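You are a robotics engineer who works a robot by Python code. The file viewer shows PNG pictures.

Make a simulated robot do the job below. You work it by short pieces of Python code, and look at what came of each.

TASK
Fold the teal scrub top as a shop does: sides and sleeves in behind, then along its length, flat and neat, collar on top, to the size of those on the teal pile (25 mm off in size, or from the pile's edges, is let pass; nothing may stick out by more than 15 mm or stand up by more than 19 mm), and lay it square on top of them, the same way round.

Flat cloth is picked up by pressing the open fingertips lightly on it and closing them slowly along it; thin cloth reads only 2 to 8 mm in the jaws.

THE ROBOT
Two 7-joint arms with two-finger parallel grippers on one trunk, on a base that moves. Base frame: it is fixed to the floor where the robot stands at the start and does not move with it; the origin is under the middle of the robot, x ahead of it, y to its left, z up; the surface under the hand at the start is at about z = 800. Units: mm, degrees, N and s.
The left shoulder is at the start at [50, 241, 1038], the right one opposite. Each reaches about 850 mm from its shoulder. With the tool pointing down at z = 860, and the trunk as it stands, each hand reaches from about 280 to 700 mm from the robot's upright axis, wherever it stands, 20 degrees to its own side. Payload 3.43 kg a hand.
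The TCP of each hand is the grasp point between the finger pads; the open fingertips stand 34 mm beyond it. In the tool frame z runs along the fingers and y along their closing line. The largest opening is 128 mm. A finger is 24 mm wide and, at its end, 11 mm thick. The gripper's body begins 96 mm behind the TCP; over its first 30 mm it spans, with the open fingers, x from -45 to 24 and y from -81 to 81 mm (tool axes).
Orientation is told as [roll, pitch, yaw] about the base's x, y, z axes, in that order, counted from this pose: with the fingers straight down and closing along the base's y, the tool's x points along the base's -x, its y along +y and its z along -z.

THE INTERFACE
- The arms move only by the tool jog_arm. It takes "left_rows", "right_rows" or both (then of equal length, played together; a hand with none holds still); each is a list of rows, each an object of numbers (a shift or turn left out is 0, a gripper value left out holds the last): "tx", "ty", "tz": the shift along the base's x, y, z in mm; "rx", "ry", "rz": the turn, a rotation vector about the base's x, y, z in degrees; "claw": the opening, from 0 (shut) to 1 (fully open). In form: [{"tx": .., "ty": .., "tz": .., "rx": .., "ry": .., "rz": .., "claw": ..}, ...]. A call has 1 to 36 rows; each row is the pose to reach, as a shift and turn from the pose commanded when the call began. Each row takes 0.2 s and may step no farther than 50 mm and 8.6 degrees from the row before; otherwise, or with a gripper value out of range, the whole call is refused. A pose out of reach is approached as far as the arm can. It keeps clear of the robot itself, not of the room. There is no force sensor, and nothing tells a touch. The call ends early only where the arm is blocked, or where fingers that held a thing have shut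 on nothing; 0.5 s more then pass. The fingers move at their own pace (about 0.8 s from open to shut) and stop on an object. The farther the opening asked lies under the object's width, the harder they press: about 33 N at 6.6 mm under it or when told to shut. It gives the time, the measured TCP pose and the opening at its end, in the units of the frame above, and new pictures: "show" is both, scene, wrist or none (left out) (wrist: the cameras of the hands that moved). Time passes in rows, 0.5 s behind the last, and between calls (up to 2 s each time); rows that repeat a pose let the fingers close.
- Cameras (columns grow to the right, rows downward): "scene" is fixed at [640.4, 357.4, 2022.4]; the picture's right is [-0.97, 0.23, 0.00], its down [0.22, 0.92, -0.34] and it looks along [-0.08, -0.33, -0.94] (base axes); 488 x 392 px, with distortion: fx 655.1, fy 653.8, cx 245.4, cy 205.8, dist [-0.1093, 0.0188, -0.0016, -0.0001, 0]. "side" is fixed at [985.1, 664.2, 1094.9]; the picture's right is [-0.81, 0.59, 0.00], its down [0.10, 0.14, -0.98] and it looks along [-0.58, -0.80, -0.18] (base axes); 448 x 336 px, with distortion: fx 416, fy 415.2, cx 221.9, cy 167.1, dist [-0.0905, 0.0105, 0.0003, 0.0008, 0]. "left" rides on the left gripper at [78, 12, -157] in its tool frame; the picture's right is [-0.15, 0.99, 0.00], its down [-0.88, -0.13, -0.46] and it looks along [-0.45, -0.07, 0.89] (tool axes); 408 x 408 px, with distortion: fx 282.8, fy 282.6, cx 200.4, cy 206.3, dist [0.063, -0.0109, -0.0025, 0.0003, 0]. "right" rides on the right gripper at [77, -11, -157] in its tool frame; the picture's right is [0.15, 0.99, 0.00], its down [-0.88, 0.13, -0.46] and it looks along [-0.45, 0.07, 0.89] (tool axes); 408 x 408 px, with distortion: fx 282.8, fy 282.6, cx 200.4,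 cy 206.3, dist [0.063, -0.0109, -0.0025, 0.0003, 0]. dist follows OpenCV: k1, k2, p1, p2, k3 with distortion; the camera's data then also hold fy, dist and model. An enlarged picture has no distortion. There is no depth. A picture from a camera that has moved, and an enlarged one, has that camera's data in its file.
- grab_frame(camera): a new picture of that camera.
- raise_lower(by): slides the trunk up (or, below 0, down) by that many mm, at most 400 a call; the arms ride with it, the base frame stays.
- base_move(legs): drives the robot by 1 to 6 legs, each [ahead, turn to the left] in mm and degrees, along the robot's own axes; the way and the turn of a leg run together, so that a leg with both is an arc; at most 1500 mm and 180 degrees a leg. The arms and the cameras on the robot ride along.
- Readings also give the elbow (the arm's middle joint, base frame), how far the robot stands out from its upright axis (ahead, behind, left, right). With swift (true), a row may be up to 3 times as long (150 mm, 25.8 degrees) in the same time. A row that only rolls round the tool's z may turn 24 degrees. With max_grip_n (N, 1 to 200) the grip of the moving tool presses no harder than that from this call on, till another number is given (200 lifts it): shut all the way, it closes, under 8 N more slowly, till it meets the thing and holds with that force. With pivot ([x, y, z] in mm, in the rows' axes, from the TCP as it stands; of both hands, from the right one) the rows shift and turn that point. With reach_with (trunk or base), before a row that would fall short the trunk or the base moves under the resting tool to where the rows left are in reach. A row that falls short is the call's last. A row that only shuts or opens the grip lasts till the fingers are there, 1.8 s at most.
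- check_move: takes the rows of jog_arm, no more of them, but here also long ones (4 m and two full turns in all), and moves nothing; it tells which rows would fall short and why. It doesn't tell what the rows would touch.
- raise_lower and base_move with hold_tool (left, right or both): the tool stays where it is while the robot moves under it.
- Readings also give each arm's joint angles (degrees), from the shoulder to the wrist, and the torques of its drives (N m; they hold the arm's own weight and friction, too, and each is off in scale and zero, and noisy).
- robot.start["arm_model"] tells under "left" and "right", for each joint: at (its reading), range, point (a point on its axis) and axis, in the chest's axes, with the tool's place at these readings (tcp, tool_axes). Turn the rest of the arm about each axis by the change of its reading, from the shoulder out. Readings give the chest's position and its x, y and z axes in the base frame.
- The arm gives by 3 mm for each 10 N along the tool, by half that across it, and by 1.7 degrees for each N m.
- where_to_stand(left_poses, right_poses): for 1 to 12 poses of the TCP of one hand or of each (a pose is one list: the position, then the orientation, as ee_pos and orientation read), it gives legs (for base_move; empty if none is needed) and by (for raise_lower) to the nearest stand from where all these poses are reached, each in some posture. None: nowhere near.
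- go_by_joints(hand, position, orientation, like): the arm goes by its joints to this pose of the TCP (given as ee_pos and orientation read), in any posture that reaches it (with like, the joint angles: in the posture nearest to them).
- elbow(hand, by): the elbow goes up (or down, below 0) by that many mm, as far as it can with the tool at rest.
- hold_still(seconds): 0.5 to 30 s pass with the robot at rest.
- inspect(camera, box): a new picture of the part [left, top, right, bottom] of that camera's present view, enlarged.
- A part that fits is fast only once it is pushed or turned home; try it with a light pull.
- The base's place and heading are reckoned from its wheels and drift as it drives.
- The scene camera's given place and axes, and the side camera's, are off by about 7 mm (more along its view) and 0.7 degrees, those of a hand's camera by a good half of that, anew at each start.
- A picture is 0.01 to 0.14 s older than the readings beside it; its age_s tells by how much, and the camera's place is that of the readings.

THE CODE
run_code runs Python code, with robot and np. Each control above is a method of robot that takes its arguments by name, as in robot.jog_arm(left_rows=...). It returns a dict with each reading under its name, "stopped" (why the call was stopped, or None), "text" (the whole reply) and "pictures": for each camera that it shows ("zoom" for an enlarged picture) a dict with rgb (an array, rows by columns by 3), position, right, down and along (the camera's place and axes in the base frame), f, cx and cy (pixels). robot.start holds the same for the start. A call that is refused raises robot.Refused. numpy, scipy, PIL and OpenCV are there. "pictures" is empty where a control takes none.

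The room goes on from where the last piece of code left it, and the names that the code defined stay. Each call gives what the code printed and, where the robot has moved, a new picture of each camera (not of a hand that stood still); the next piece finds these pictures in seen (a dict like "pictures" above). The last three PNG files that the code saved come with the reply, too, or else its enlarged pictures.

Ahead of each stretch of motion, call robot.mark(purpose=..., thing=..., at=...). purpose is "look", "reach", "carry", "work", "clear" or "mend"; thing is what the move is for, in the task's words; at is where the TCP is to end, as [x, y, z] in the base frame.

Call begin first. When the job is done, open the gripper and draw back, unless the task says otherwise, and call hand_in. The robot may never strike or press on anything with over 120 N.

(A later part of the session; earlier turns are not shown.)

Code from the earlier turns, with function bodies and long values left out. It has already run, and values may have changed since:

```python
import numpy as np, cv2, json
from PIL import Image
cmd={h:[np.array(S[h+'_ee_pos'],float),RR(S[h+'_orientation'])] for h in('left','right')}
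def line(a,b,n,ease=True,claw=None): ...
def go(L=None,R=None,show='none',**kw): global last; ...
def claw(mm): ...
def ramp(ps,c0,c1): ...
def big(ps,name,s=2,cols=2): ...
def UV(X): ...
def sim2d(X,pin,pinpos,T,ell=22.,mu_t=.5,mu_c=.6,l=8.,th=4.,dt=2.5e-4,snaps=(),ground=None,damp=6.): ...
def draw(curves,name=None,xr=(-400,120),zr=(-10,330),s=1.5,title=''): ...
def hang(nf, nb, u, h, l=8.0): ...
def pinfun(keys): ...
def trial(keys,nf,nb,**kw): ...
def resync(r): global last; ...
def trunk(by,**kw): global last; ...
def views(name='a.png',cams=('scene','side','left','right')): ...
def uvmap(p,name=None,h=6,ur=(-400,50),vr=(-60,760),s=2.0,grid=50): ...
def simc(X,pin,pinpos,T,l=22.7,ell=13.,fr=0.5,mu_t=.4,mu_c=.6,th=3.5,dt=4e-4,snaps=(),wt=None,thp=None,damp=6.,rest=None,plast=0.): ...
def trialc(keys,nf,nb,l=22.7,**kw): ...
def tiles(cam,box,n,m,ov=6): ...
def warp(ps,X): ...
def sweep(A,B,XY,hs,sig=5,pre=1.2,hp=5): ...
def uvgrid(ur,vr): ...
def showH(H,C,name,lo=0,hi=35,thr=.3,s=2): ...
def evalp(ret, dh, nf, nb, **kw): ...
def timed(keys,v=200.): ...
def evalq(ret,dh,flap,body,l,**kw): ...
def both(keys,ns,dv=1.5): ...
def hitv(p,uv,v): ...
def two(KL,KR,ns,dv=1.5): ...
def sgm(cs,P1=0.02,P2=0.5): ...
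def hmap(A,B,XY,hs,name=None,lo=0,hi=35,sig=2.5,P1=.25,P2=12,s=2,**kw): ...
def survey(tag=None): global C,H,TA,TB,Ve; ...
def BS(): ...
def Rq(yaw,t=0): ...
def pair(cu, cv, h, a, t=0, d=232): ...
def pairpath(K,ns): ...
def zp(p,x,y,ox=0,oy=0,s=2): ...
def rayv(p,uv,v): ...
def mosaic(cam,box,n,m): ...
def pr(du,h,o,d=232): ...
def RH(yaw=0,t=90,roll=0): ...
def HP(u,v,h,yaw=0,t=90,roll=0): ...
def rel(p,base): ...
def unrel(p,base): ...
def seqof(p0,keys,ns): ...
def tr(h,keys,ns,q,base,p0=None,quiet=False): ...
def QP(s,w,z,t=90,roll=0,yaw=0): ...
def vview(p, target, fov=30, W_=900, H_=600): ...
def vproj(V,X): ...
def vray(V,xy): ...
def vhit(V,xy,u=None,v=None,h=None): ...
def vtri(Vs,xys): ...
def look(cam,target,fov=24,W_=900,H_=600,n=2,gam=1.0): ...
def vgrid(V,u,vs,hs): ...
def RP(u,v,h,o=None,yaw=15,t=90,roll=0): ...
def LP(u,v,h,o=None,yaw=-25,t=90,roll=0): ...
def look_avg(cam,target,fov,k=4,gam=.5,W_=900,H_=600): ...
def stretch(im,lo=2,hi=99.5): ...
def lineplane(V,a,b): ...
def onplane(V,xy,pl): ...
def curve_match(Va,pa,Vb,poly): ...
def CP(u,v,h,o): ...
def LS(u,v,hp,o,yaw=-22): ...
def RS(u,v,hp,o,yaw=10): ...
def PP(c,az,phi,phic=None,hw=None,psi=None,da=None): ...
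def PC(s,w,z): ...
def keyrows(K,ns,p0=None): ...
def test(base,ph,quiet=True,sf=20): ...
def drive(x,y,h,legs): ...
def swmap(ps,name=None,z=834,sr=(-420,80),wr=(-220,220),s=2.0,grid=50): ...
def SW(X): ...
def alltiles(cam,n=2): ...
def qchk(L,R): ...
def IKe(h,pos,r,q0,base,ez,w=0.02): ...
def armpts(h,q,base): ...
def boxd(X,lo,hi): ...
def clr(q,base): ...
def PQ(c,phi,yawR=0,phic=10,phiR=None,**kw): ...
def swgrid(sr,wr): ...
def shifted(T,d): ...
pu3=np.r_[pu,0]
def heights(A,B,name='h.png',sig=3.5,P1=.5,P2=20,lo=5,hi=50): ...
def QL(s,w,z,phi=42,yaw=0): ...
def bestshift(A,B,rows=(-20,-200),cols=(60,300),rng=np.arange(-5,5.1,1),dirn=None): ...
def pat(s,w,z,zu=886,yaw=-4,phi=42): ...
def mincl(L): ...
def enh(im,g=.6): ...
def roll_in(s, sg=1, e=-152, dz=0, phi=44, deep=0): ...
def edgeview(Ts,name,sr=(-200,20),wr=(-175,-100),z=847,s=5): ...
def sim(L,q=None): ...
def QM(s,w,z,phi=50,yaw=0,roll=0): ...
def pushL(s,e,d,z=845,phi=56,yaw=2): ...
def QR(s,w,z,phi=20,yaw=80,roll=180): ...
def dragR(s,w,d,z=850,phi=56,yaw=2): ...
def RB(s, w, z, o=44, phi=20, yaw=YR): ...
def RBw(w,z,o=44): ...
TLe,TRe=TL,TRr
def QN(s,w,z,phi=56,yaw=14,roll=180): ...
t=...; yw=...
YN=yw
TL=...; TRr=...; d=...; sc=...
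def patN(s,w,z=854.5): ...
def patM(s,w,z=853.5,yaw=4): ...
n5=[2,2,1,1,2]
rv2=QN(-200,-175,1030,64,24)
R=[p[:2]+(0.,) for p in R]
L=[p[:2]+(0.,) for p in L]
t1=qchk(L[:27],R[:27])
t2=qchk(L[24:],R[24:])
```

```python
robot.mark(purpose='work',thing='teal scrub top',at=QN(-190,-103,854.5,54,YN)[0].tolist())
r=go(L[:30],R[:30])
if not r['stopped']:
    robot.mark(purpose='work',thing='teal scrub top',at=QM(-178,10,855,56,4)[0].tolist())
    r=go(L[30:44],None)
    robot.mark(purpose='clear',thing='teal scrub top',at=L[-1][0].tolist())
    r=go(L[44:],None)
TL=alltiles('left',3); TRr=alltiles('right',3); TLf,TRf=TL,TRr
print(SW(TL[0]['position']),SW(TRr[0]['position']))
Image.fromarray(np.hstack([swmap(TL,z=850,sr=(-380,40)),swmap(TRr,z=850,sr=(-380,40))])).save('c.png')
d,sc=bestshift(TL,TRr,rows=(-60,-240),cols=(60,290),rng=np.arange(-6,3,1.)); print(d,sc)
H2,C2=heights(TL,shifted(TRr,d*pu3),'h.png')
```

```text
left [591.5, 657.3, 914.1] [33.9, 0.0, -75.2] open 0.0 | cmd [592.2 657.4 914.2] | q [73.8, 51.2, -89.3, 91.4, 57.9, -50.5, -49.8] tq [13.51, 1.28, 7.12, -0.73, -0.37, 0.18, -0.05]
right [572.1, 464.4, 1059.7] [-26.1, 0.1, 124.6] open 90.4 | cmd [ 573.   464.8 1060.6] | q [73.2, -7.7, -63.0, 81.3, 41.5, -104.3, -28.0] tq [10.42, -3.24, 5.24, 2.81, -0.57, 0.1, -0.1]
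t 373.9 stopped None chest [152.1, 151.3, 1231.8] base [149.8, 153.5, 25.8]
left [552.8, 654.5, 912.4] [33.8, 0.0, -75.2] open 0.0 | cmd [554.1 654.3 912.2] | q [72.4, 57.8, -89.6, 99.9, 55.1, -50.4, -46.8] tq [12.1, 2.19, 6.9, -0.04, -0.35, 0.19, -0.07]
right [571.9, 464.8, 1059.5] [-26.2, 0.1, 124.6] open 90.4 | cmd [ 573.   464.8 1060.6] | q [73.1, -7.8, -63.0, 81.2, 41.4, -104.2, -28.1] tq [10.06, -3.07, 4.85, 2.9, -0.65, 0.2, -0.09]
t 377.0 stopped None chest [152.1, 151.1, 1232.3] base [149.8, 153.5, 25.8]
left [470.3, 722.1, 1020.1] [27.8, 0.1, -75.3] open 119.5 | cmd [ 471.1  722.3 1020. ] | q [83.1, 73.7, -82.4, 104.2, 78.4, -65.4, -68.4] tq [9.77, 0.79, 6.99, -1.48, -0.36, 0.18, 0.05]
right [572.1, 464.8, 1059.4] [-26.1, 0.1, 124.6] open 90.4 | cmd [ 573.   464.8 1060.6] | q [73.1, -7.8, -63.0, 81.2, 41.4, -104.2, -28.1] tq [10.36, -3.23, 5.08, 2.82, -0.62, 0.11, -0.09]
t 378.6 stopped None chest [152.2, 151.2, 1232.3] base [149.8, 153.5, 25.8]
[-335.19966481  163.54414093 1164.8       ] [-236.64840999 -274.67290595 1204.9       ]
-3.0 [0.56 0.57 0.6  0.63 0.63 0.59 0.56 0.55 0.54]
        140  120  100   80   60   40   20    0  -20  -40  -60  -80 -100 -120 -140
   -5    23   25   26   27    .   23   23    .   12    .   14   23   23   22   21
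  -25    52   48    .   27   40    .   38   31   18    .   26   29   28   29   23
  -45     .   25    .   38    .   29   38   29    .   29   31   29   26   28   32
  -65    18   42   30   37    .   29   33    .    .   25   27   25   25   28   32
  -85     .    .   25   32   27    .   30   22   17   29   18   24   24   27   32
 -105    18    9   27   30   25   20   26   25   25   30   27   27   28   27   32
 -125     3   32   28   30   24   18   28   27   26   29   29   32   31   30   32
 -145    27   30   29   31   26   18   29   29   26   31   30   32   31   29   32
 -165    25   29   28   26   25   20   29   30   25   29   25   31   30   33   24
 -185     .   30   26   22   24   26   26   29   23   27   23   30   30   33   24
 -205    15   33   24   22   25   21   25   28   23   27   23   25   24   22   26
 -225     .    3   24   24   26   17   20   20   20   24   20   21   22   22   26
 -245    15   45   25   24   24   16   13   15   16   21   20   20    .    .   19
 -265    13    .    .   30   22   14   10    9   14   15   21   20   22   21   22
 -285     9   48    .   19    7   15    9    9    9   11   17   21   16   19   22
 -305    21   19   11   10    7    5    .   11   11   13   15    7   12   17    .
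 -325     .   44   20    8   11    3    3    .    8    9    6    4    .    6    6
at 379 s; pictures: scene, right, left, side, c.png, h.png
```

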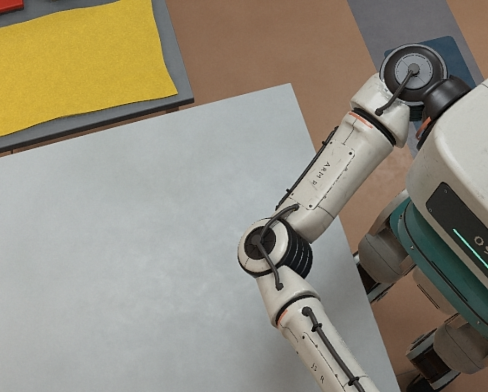

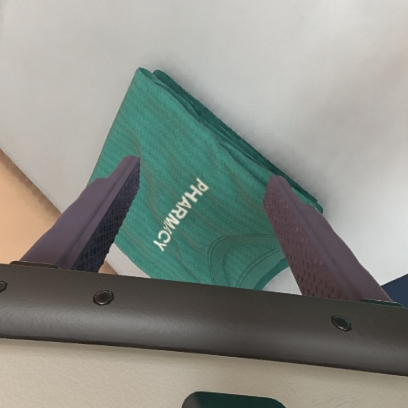

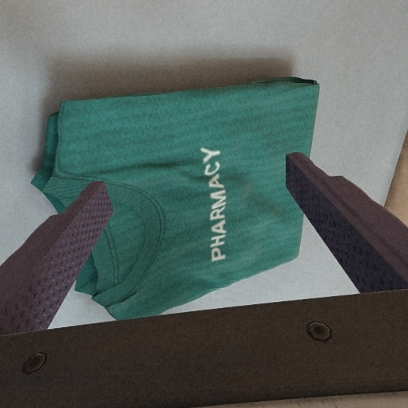

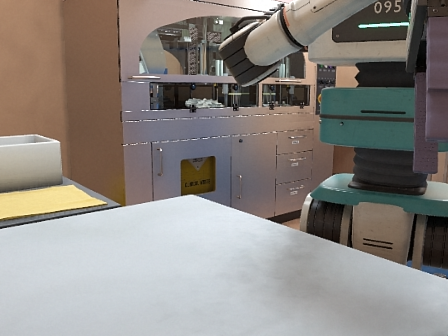

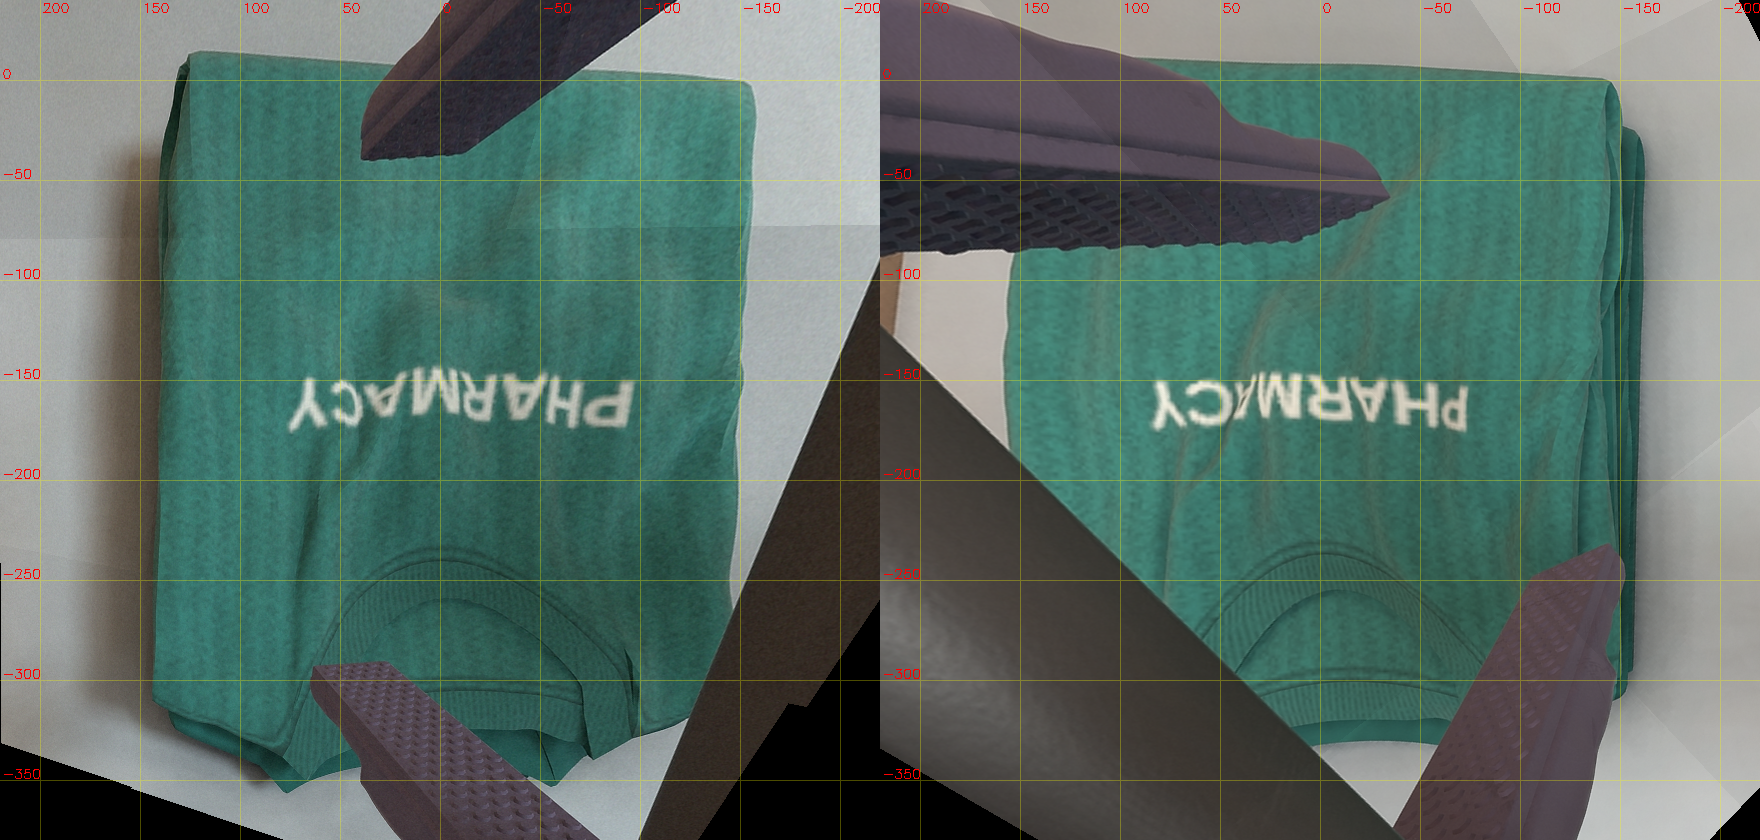

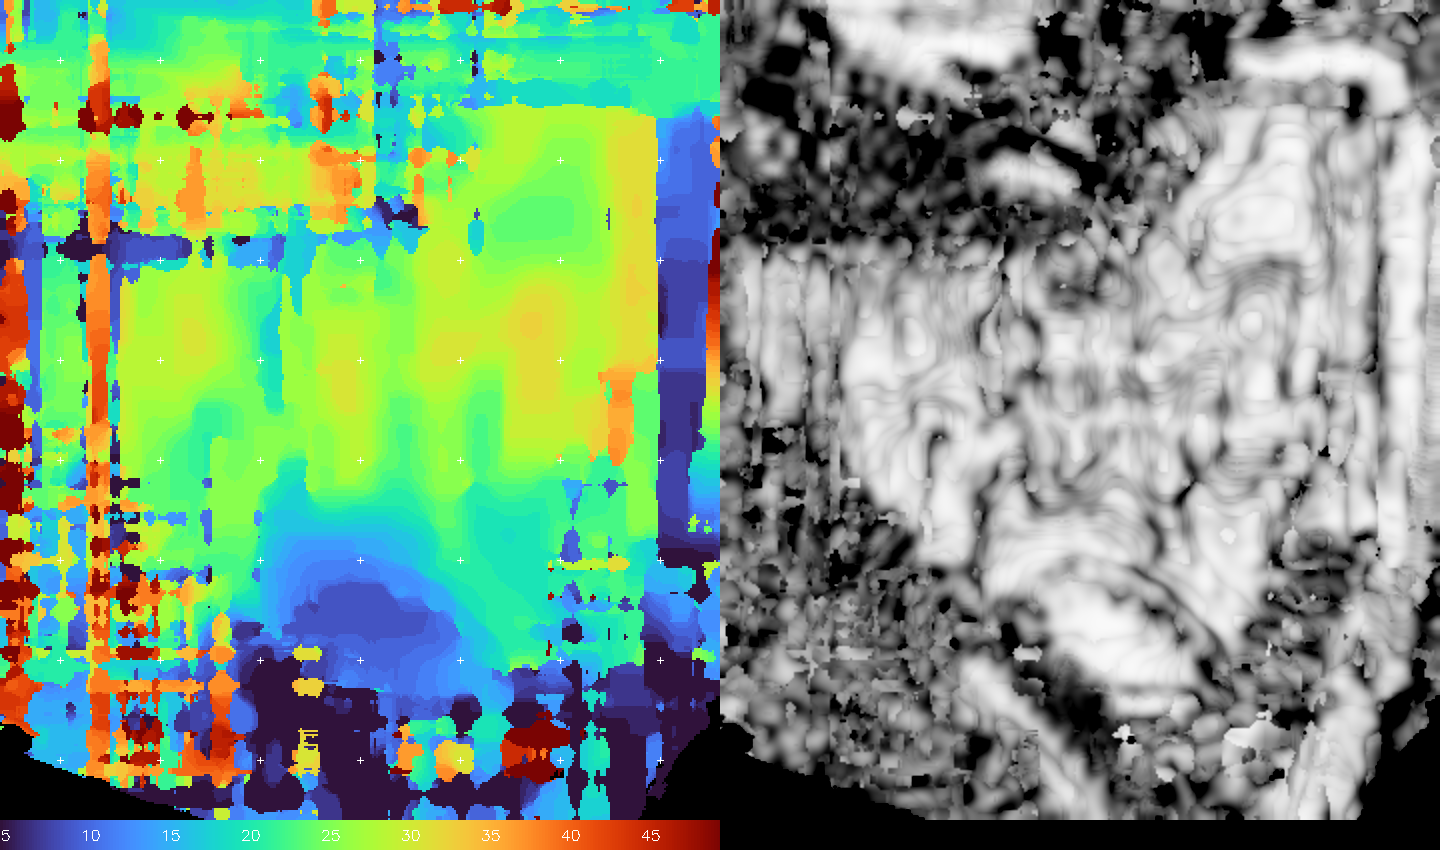

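```python
def pushR(s,e,d,z=845,phi=52,yaw=0): return [QM(s,e-20,z+2,phi,yaw),QM(s,e-12+d,z,phi,yaw),QM(s,e-12+d,z,phi,yaw),QM(s,e-19,z+2,phi,yaw)]
rF=QN(-190,-370,1075,64,24)
keys=[QM(-245,-60,960,56,2),QM(-222,-166,890,52,0)]+pushR(-222,-145,17)+pushR(-75,-147,19)+pushR(-4,-149,19,847)+[QM(-30,-175,900,54,0),QM(-150,-205,990,60,0)]
L=[p[:2]+(0.,) for p in seqof(tuple(cmd['left']),keys,[7,3,2,3,1,2,4,3,1,2,2,3,1,2,2,4])]
L[0]=L[0][:2]+(claw(80),); L[1]=L[1][:2]+(claw(40),)
R=[p[:2]+(claw(120),) for p in line(tuple(cmd['right']),rF,6)]; R+=[R[-1]]*(len(L)-6)
print(len(L),sim(L)); print(qchk(L[:27],R[:27]),qchk(L[6:9]+L[20:],R[6:9]+R[20:]))
```

```text
42 (np.float64(0.0), 137, np.float64(13.0), [84, 29, -84, 102, 60, -78, -31], -63, 62)
every row is in reach every row is in reach
at 379 s; pictures: scene, side
```

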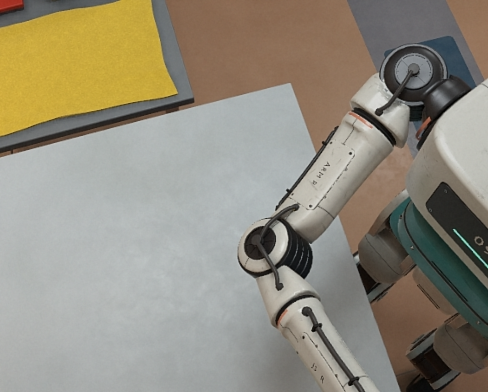

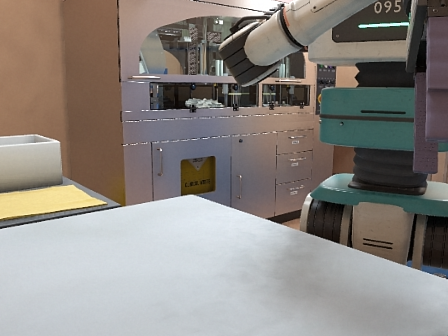

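```python
def pushR(s,e,d,z=845,phi=52,yaw=0): return [QM(s,e-22,z+2,phi,yaw),QM(s,e-12+d,z,phi,yaw),QM(s,e-12+d,z,phi,yaw),QM(s,e-22,z+2,phi,yaw)]
keys=[QM(-245,-60,960,56,2),QM(-222,-168,890,52,0)]+pushR(-222,-145,17)+pushR(-75,-147,19)+pushR(-4,-149,19,847)+[QM(-30,-177,900,54,0),QM(-150,-205,990,60,0)]
L=[p[:2]+(0.,) for p in seqof(tuple(cmd['left']),keys,[7,3,2,3,1,2,4,3,1,2,2,3,1,2,2,4])]
L[0]=L[0][:2]+(claw(80),); L[1]=L[1][:2]+(claw(40),)
for i in range(4): L[38+i]=L[38+i][:2]+(claw(30*(i+1)),)
robot.mark(purpose='work',thing='teal scrub top',at=QM(-4,-142,847,52,0)[0].tolist())
r=go(L[:36],R[:36])
if not r['stopped']:
    robot.mark(purpose='clear',thing='teal scrub top',at=L[-1][0].tolist()); r=go(L[36:],None)
TL=alltiles('left',3); TRr=alltiles('right',3); TLg,TRg=TL,TRr
print(SW(TL[0]['position']),SW(TRr[0]['position']))
edgeview([TL,TRr],'b.png',sr=(-330,20),wr=(-180,-90),z=848,s=3)
Image.fromarray(np.hstack([swmap(TL,z=850,sr=(-380,40)),swmap(TRr,z=850,sr=(-380,40))])).save('c.png')
```

```text
left [756.2, 509.4, 875.7] [37.8, 0.1, -79.0] open 0.0 | cmd [756.5 509.7 875.8] | q [72.1, 13.2, -91.1, 57.0, 51.8, -45.8, -45.8] tq [17.34, -0.78, 5.35, -0.43, -0.46, 0.21, -0.02]
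right [618.4, 275.2, 1104.9] [-26.1, 0.1, 124.6] open 119.2 | cmd [ 619.   275.  1105.6] | q [86.3, 31.2, -69.3, 115.4, 69.7, -100.3, -21.0] tq [9.5, -0.35, 5.69, 0.59, -0.67, 0.17, -0.09]
t 386.1 stopped None chest [152.2, 151.2, 1231.5] base [149.8, 153.5, 25.8]
left [622.2, 450.6, 1019.5] [30.0, 0.1, -79.2] open 119.9 | cmd [ 623.2  449.9 1019.4] | q [86.8, 29.7, -87.6, 102.1, 61.6, -75.8, -29.4] tq [13.91, -0.52, 7.01, -1.15, -0.48, 0.09, -0.08]
right [618.4, 275.3, 1104.8] [-26.1, 0.1, 124.6] open 119.2 | cmd [ 619.   275.  1105.6] | q [86.2, 31.2, -69.4, 115.5, 69.6, -100.2, -21.0] tq [9.81, -0.57, 5.49, 0.47, -0.7, 0.04, -0.03]
t 387.8 stopped None chest [152.1, 151.3, 1232.3] base [149.8, 153.5, 25.8]
[-236.96369189 -127.14934648 1161.7       ] [-226.33726113 -469.47439518 1250.1       ]
at 388 s; pictures: scene, right, left, side, b.png, c.png
```

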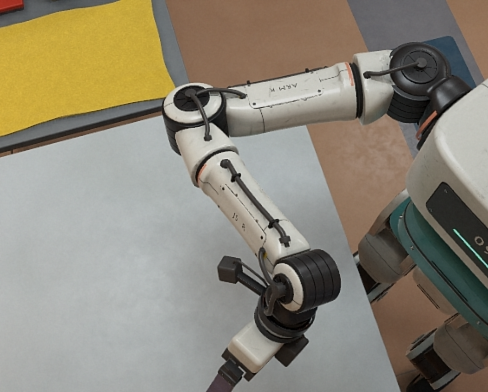

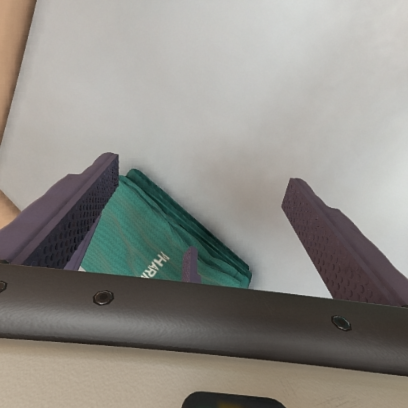

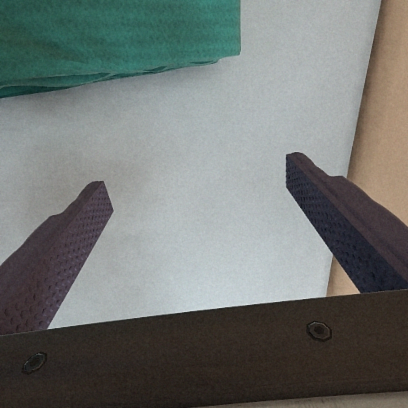

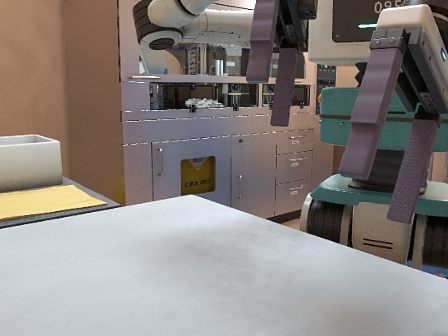

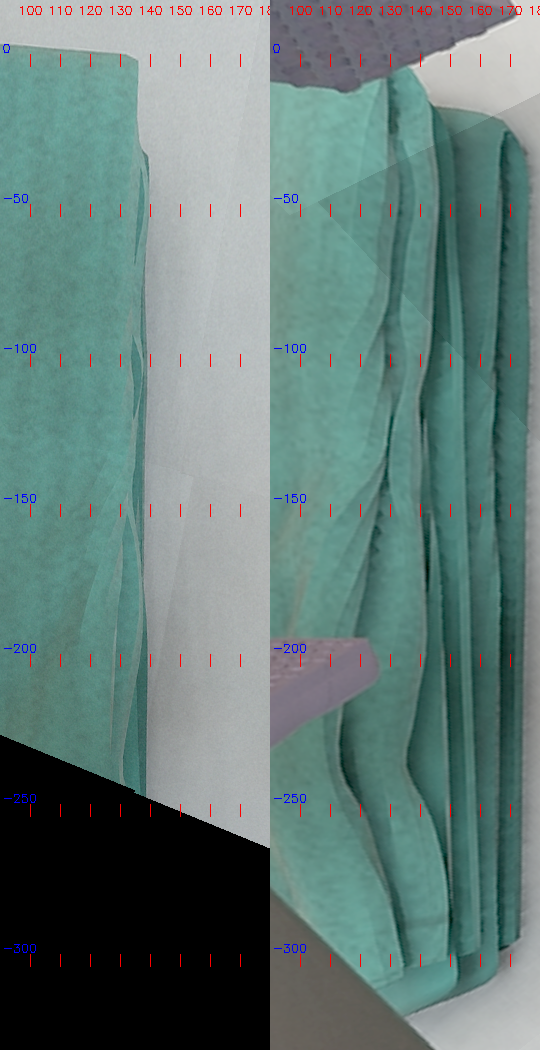

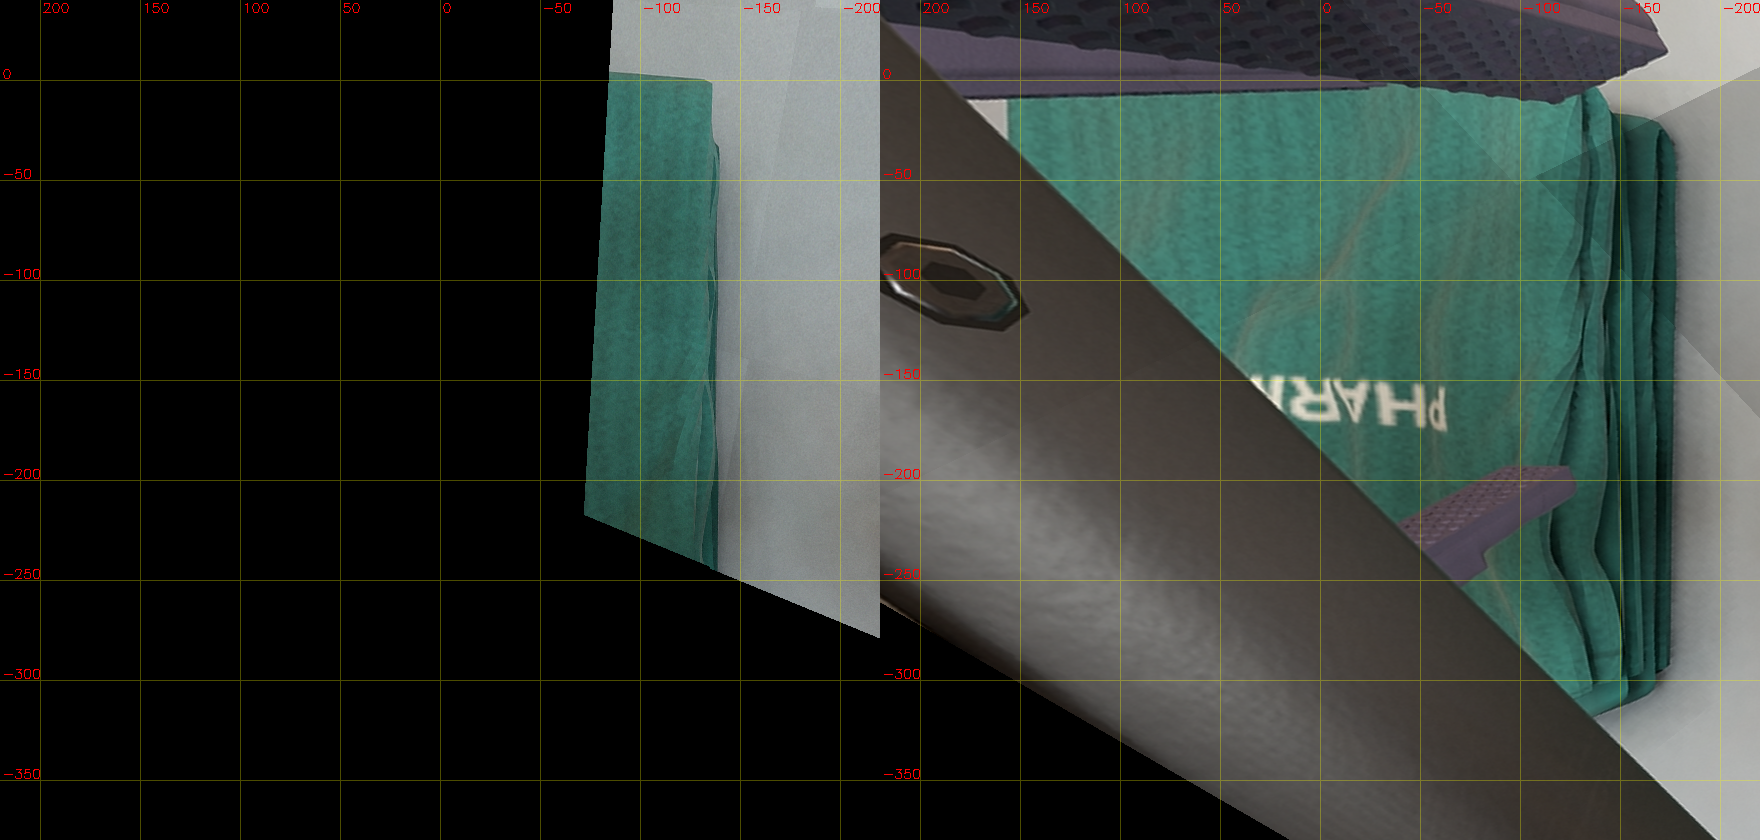

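```python
Lq=line(cmd['left'],QM(-250,92,990,62,4),12)
Rq=line(cmd['right'],QN(-200,-175,1030,64,24),12)
print(qchk(Lq,Rq)); print(sim(Lq))
a=robot.grab_frame(camera='scene')['pictures']['scene']; b=robot.grab_frame(camera='side')['pictures']['side']
Image.fromarray(a['rgb']).resize((976,784),Image.LANCZOS).save('a.png')
Image.fromarray(b['rgb']).resize((896,672),Image.LANCZOS).save('b.png')
```

```text
every row is in reach
(np.float64(0.0), 163, np.float64(5.0), [85, 74, -85, 104, 79, -64, -68], -68, 85)
at 388 s; pictures: scene, side, a.png, b.png
```

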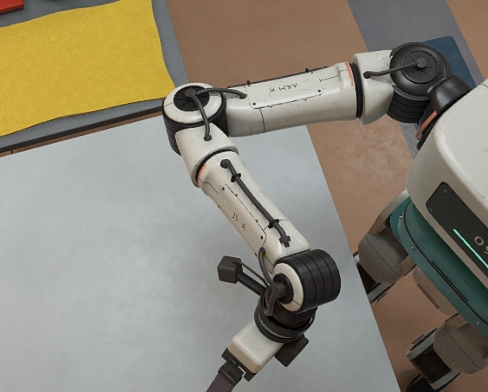

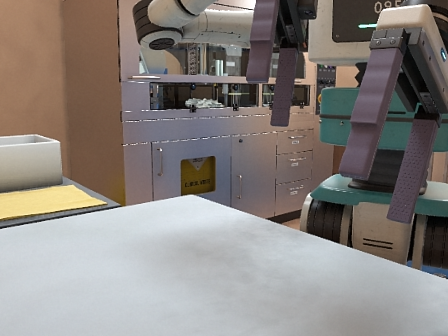

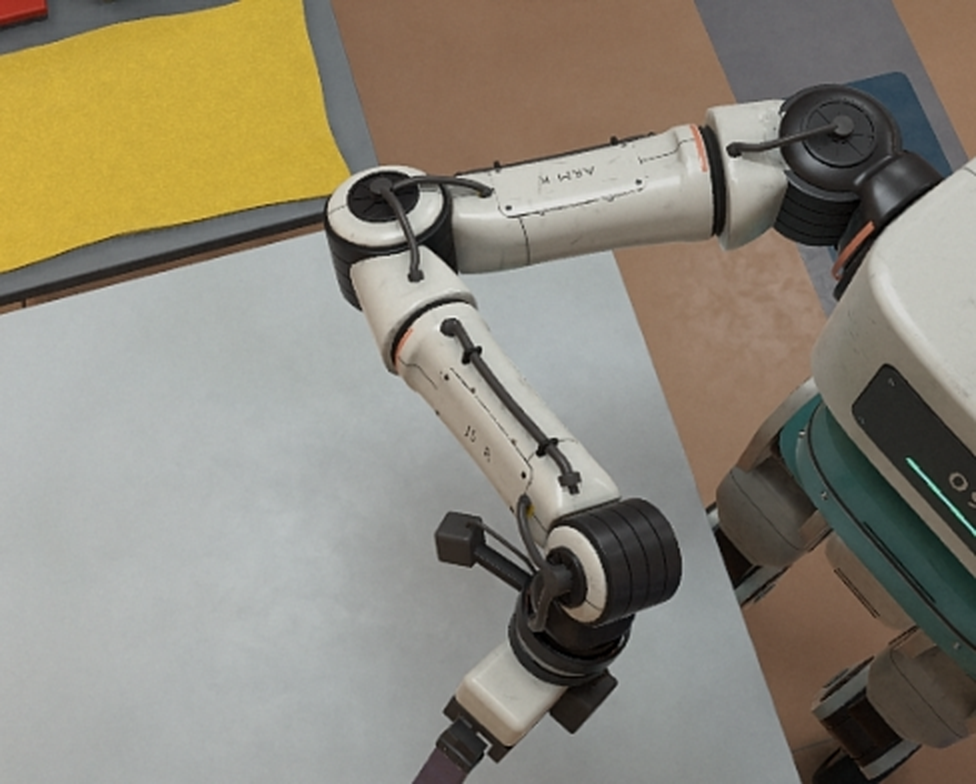

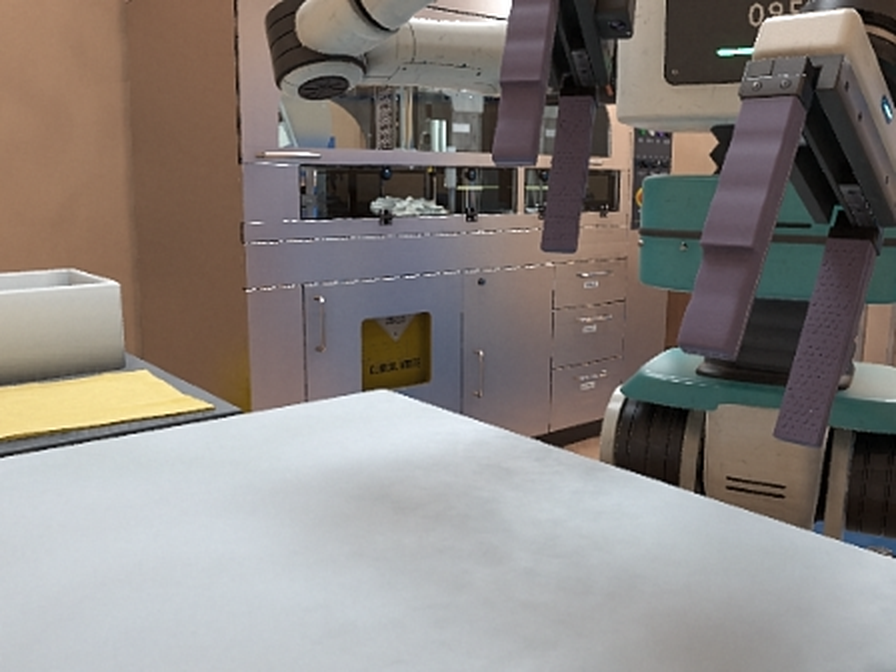

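```python
TL_r=alltiles('left',3); TR_r=alltiles('right',3)
robot.mark(purpose='clear',thing='folded teal scrub top on the pile',at=[float(x) for x in QM(-250,92,990,62,4)[0]])
r=go(Lq,Rq)
TL=alltiles('left',3); TRr=alltiles('right',3)
A=swmap(TL,z=856,sr=(-400,50),wr=(-200,200),s=1.6); B=swmap(TRr,z=856,sr=(-400,50),wr=(-200,200),s=1.6)
Image.fromarray(np.hstack([A,B])).save('a.png')
edgeview([TL],'b.png',sr=(-350,20),wr=(90,175),z=852,s=3)
d,sc=bestshift(TL,TRr,rows=(-60,-240),cols=(60,290),rng=np.arange(-6,3,1.)); print(d,sc)
H,C=heights(TL,shifted(TRr,d*pu3))
```

```text
left [469.6, 722.8, 1020.6] [28.0, -0.2, -75.5] open 119.9 | cmd [ 471.1  722.3 1020. ] | q [83.5, 74.0, -82.8, 104.1, 78.9, -64.9, -68.9] tq [9.99, 0.21, 7.0, -0.76, -0.36, 0.22, 0.01]
right [572.4, 465.0, 1059.7] [-26.1, 0.2, 124.5] open 119.2 | cmd [ 573.   464.8 1060.6] | q [86.0, -3.3, -78.1, 81.0, 58.9, -93.6, -19.1] tq [10.39, 0.05, 5.62, 1.6, -0.8, 0.22, -0.01]
t 390.6 stopped None chest [152.1, 151.2, 1232.3] base [149.8, 153.5, 25.8]
-3.0 [0.62 0.66 0.69 0.7  0.65 0.62 0.6  0.6  0.59]
        140  120  100   80   60   40   20    0  -20  -40  -60  -80 -100 -120 -140
   -5    21   11   24   28   35   38   35    .    .    .   25   21   22   21   21
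  -25     .   11   24   17   29    .    8    .    .   11    7   19   20   22   23
  -45    23    5    .    7   28   29   37   14   36   20   28   18   29   24   24
  -65    22    8   25   26   29   36   38   14   33   28   27   26   30   35   24
  -85    22   19   26   28   30   25   29   14    .   29   25   27   31   34   24
 -105    19   19   28   30   26   19   35   18   29   31   26   30   31   35   24
 -125    20   19   30   29   23   27   28   27   26   30   26   33   33   33   25
 -145    20   20   30   31   24   27   30   28   26   31   26   33   30   31    .
 -165    18   29   29   26   26   27   30   30   26   29   24   32   29   38   26
 -185     .   29   26   22   25   26   27   29   24   27   23   29   30   39   26
 -205    38    5   24   22   26   22   27   27   24   27   23   25   27   27   29
 -225    33    .    .   11   27   18   22   20   21   25   20   21   25   27   30
 -245    25   24    .   11   24   15   15   13   16   23   20   21   24   17    7
 -265     .    .   37   28   23   15   10    9   11   17   21   21   24   34    .
 -285     .   20   38   13    6    .    9    9   10   11   18   23   23   36    7
 -305    20   20   16   17    7    5    .    5   10   12    .   25   19   36    1
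 -325     5    7   39    .   10    3    2    .    7    6    5   17    9   36    0
at 391 s; pictures: scene, right, left, side, a.png, b.png, h.png
```

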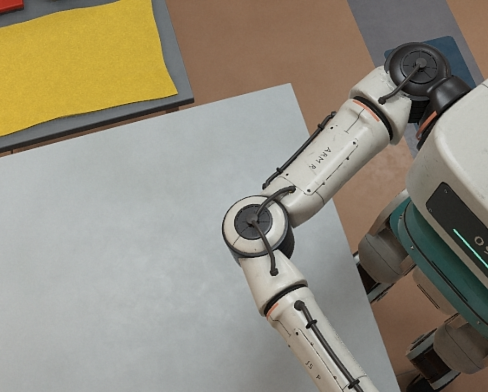

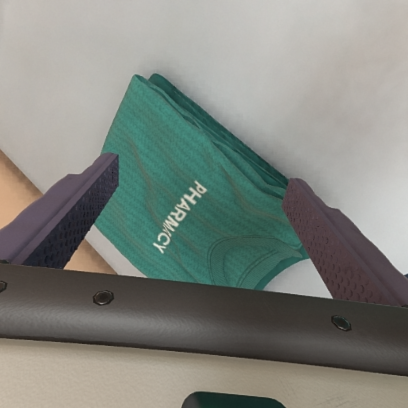

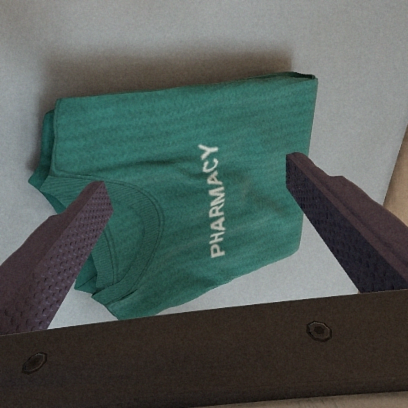

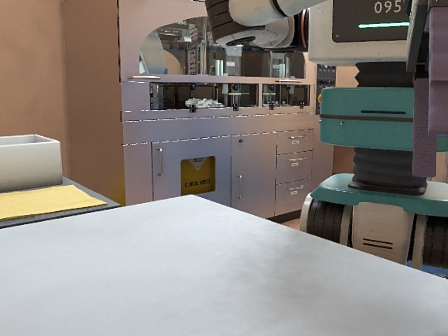

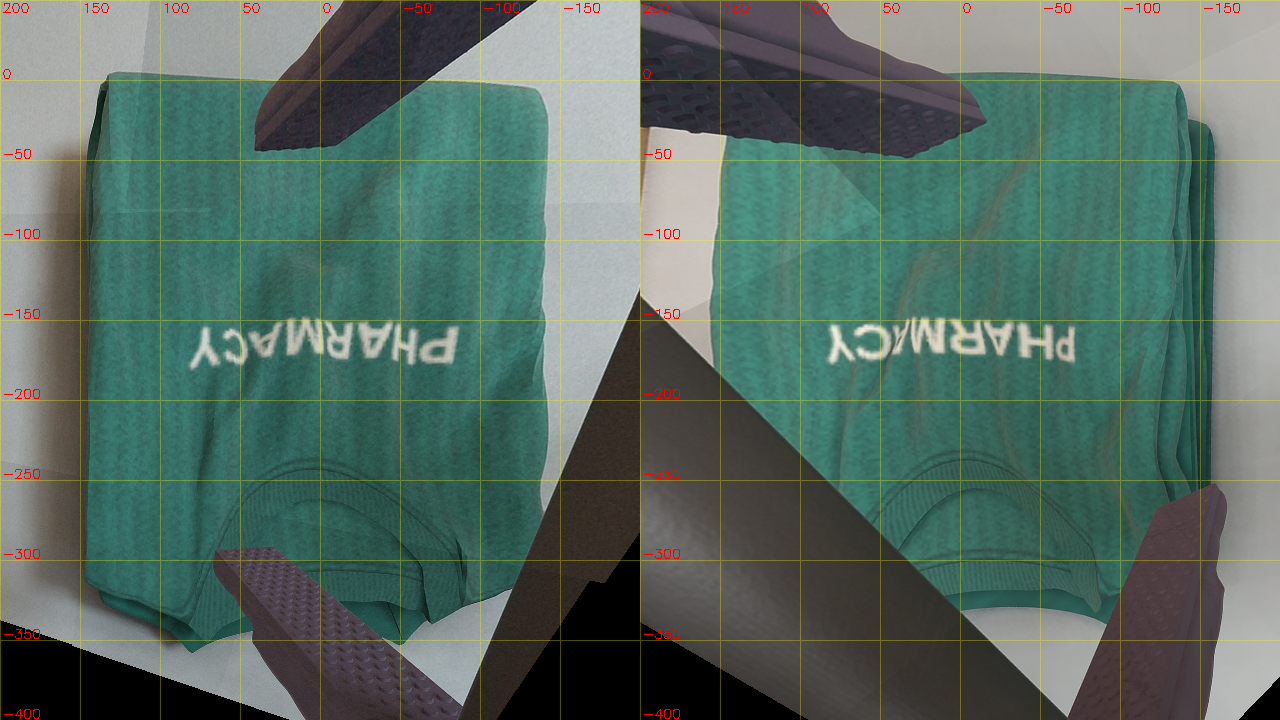

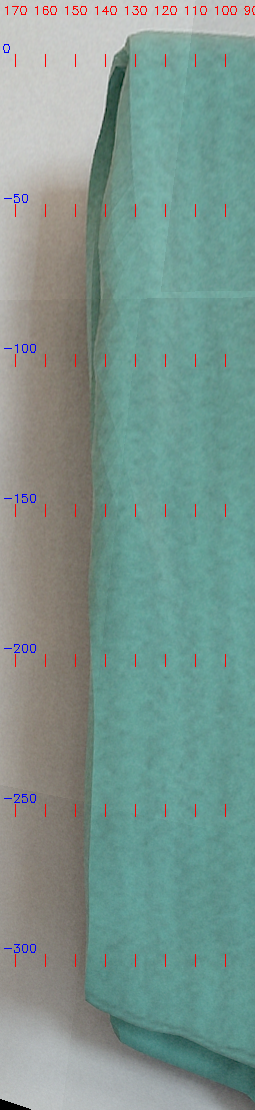

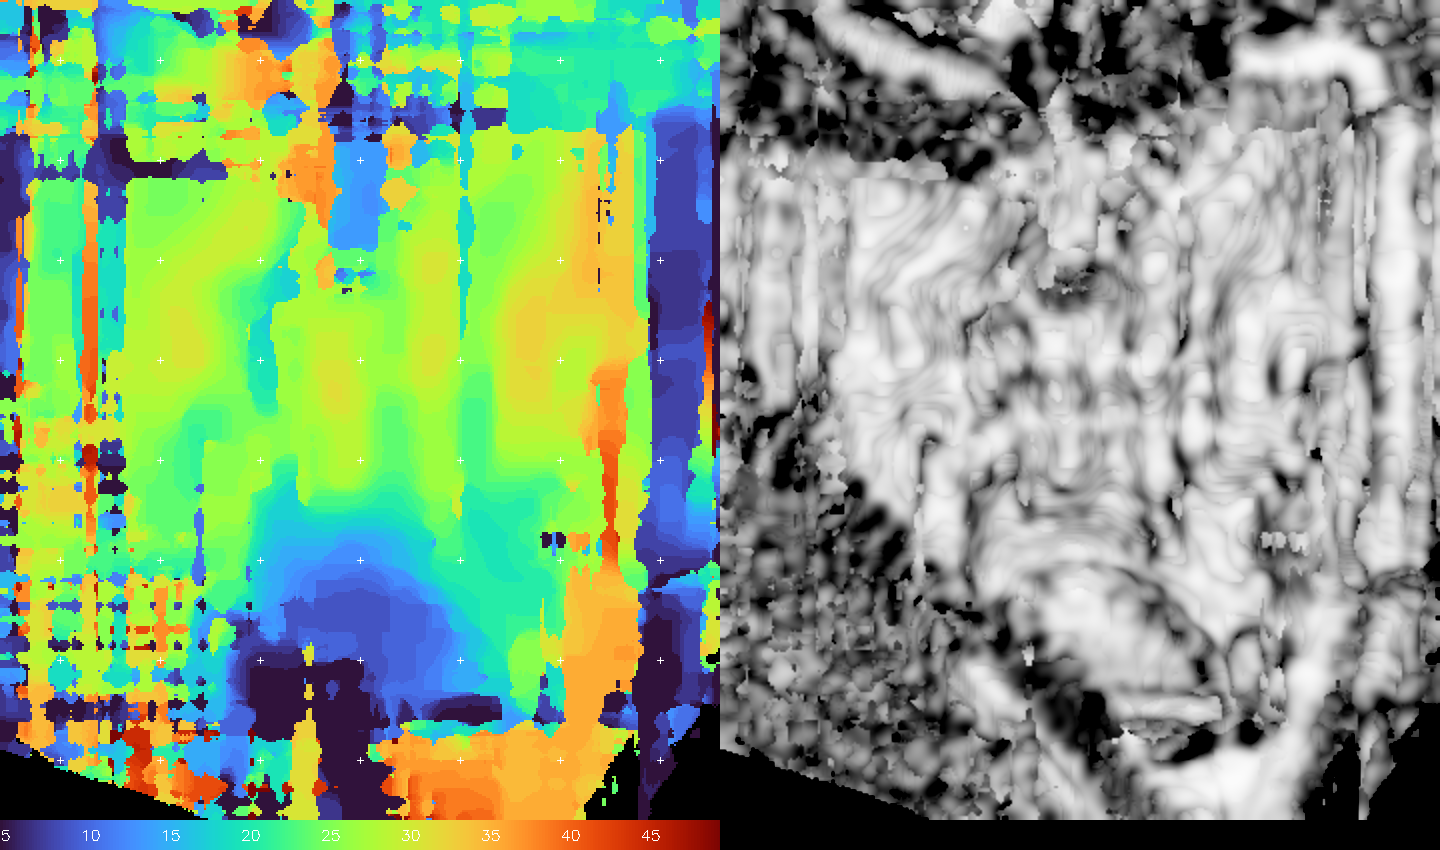

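```python
print(TL_r[0]['position'],TL[0]['position'],TRr[0]['position'],TR_r[0]['position'])
d2,sc=bestshift(TL,TL_r,rows=(-60,-240),cols=(60,290),rng=np.arange(-4,4.1,1.)); print(d2,sc)
H2,C2=heights(TL,shifted(TL_r,d2*pu3),name='h2.png')
d3,sc=bestshift(TL_r,TRr,rows=(-60,-240),cols=(160,290),rng=np.arange(-6,3,1.)); print(d3,sc)
H3,C3=heights(TL_r,shifted(TRr,d3*pu3),name='h3.png')
edgeview([TL_r,TRr,TL,TR_r],'b.png',sr=(-350,20),wr=(-170,-70),z=864,s=3)
```

```text
[ 540.   513.4 1161.7] [ 388.2  782.  1164.8] [ 567.7  368.9 1205.2] [ 614.   179.  1250.1]
-1.0 [-0.79 -0.79 -0.78 -0.78 -0.79 -0.79 -0.8  -0.8  -0.8 ]
        140  120  100   80   60   40   20    0  -20  -40  -60  -80 -100 -120 -140
   -5     .    .    .    .    .    .    .    .    .    .    .    .   24   23   23
  -25     .    .    .    .    .    .    .    .    .    .    .    .   29   31   28
  -45     .    .    .    .    .    .    .    .    .    .    .    .   29   19   23
  -65     .    .    .    .    .    .    .    .    .    .    .    0   30   34   24
  -85     .    .    .    .    .    .    .    .    .    .    .    0   31   21   22
 -105     .    .    .    .    .    .    .    .    .    .    .    1   32   21   23
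 -125     .    .    .    .    .    .    .    .    .    .    .    0   33   19   21
 -145     .    .    .    .    .    .    .    .    .    .    .    .   30   31   23
 -165     .    .    .    .    .    .    .    .    .    .    .    1   29   23   22
 -185     .    .    .    .    .    .    .    .    .    .    .    0   30    5   21
 -205     .    .    .    .    .    .    .    .    .    .    .   12   26    5   25
 -225     .    .    .    .    .    .    .    .    .    .    .    .   18    7   25
 -245     .    .    .    .    .    .    .    .    .    .    .    .    .    .   22
 -265     .    .    .    .    .    .    .    .    .    .    .    .    .    .    .
 -285     .    .    .    .    .    .    .    .    .    .    .    .    .    .    .
 -305     .    .    .    .    .    .    .    .    .    .    .    .    .    .    .
 -325     .    .    .    .    .    .    .    .    .    .    .    .    .    .    .
-3.0 [-0.65 -0.64 -0.62 -0.6  -0.6  -0.62 -0.64 -0.66 -0.66]
        140  120  100   80   60   40   20    0  -20  -40  -60  -80 -100 -120 -140
   -5     .    .    .    .    .    .    .    .    .    .    .    .   23   23   14
  -25     .    .    .    .    .    .    .    .    .    .    .    .   29   30    .
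  -45     .    .    .    .    .    .    .    .    .    .    .    .   29   33   26
  -65     .    .    .    .    .    .    .    .    .    .    .    0   30   34   25
  -85     .    .    .    .    .    .    .    .    .    .    .    .   31   34   28
 -105     .    .    .    .    .    .    .    .    .    .    .    .   32   33   27
 -125     .    .    .    .    .    .    .    .    .    .    .    .   32   32   29
 -145     .    .    .    .    .    .    .    .    .    .    .   30   30   30   30
 -165     .    .    .    .    .    .    .    .    .    .    .   29   30   33   32
 -185     .    .    .    .    .    .    .    .    .    .    .   27   29   35   38
 -205     .    .    .    .    .    .    .    .    .    .    .   25   27   35   44
 -225     .    .    .    .    .    .    .    .    .    .    .    .    .   39   48
 -245     .    .    .    .    .    .    .    .    .    .    .    .    .    .    .
 -265     .    .    .    .    .    .    .    .    .    .    .    .    .    .    .
 -285     .    .    .    .    .    .    .    .    .    .    .    .    .    .    .
 -305     .    .    .    .    .    .    .    .    .    .    .    .    .    .    .
 -325     .    .    .    .    .    .    .    .    .    .    .    .    .    .    .
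at 391 s; pictures: h2.png, h3.png, b.png
```

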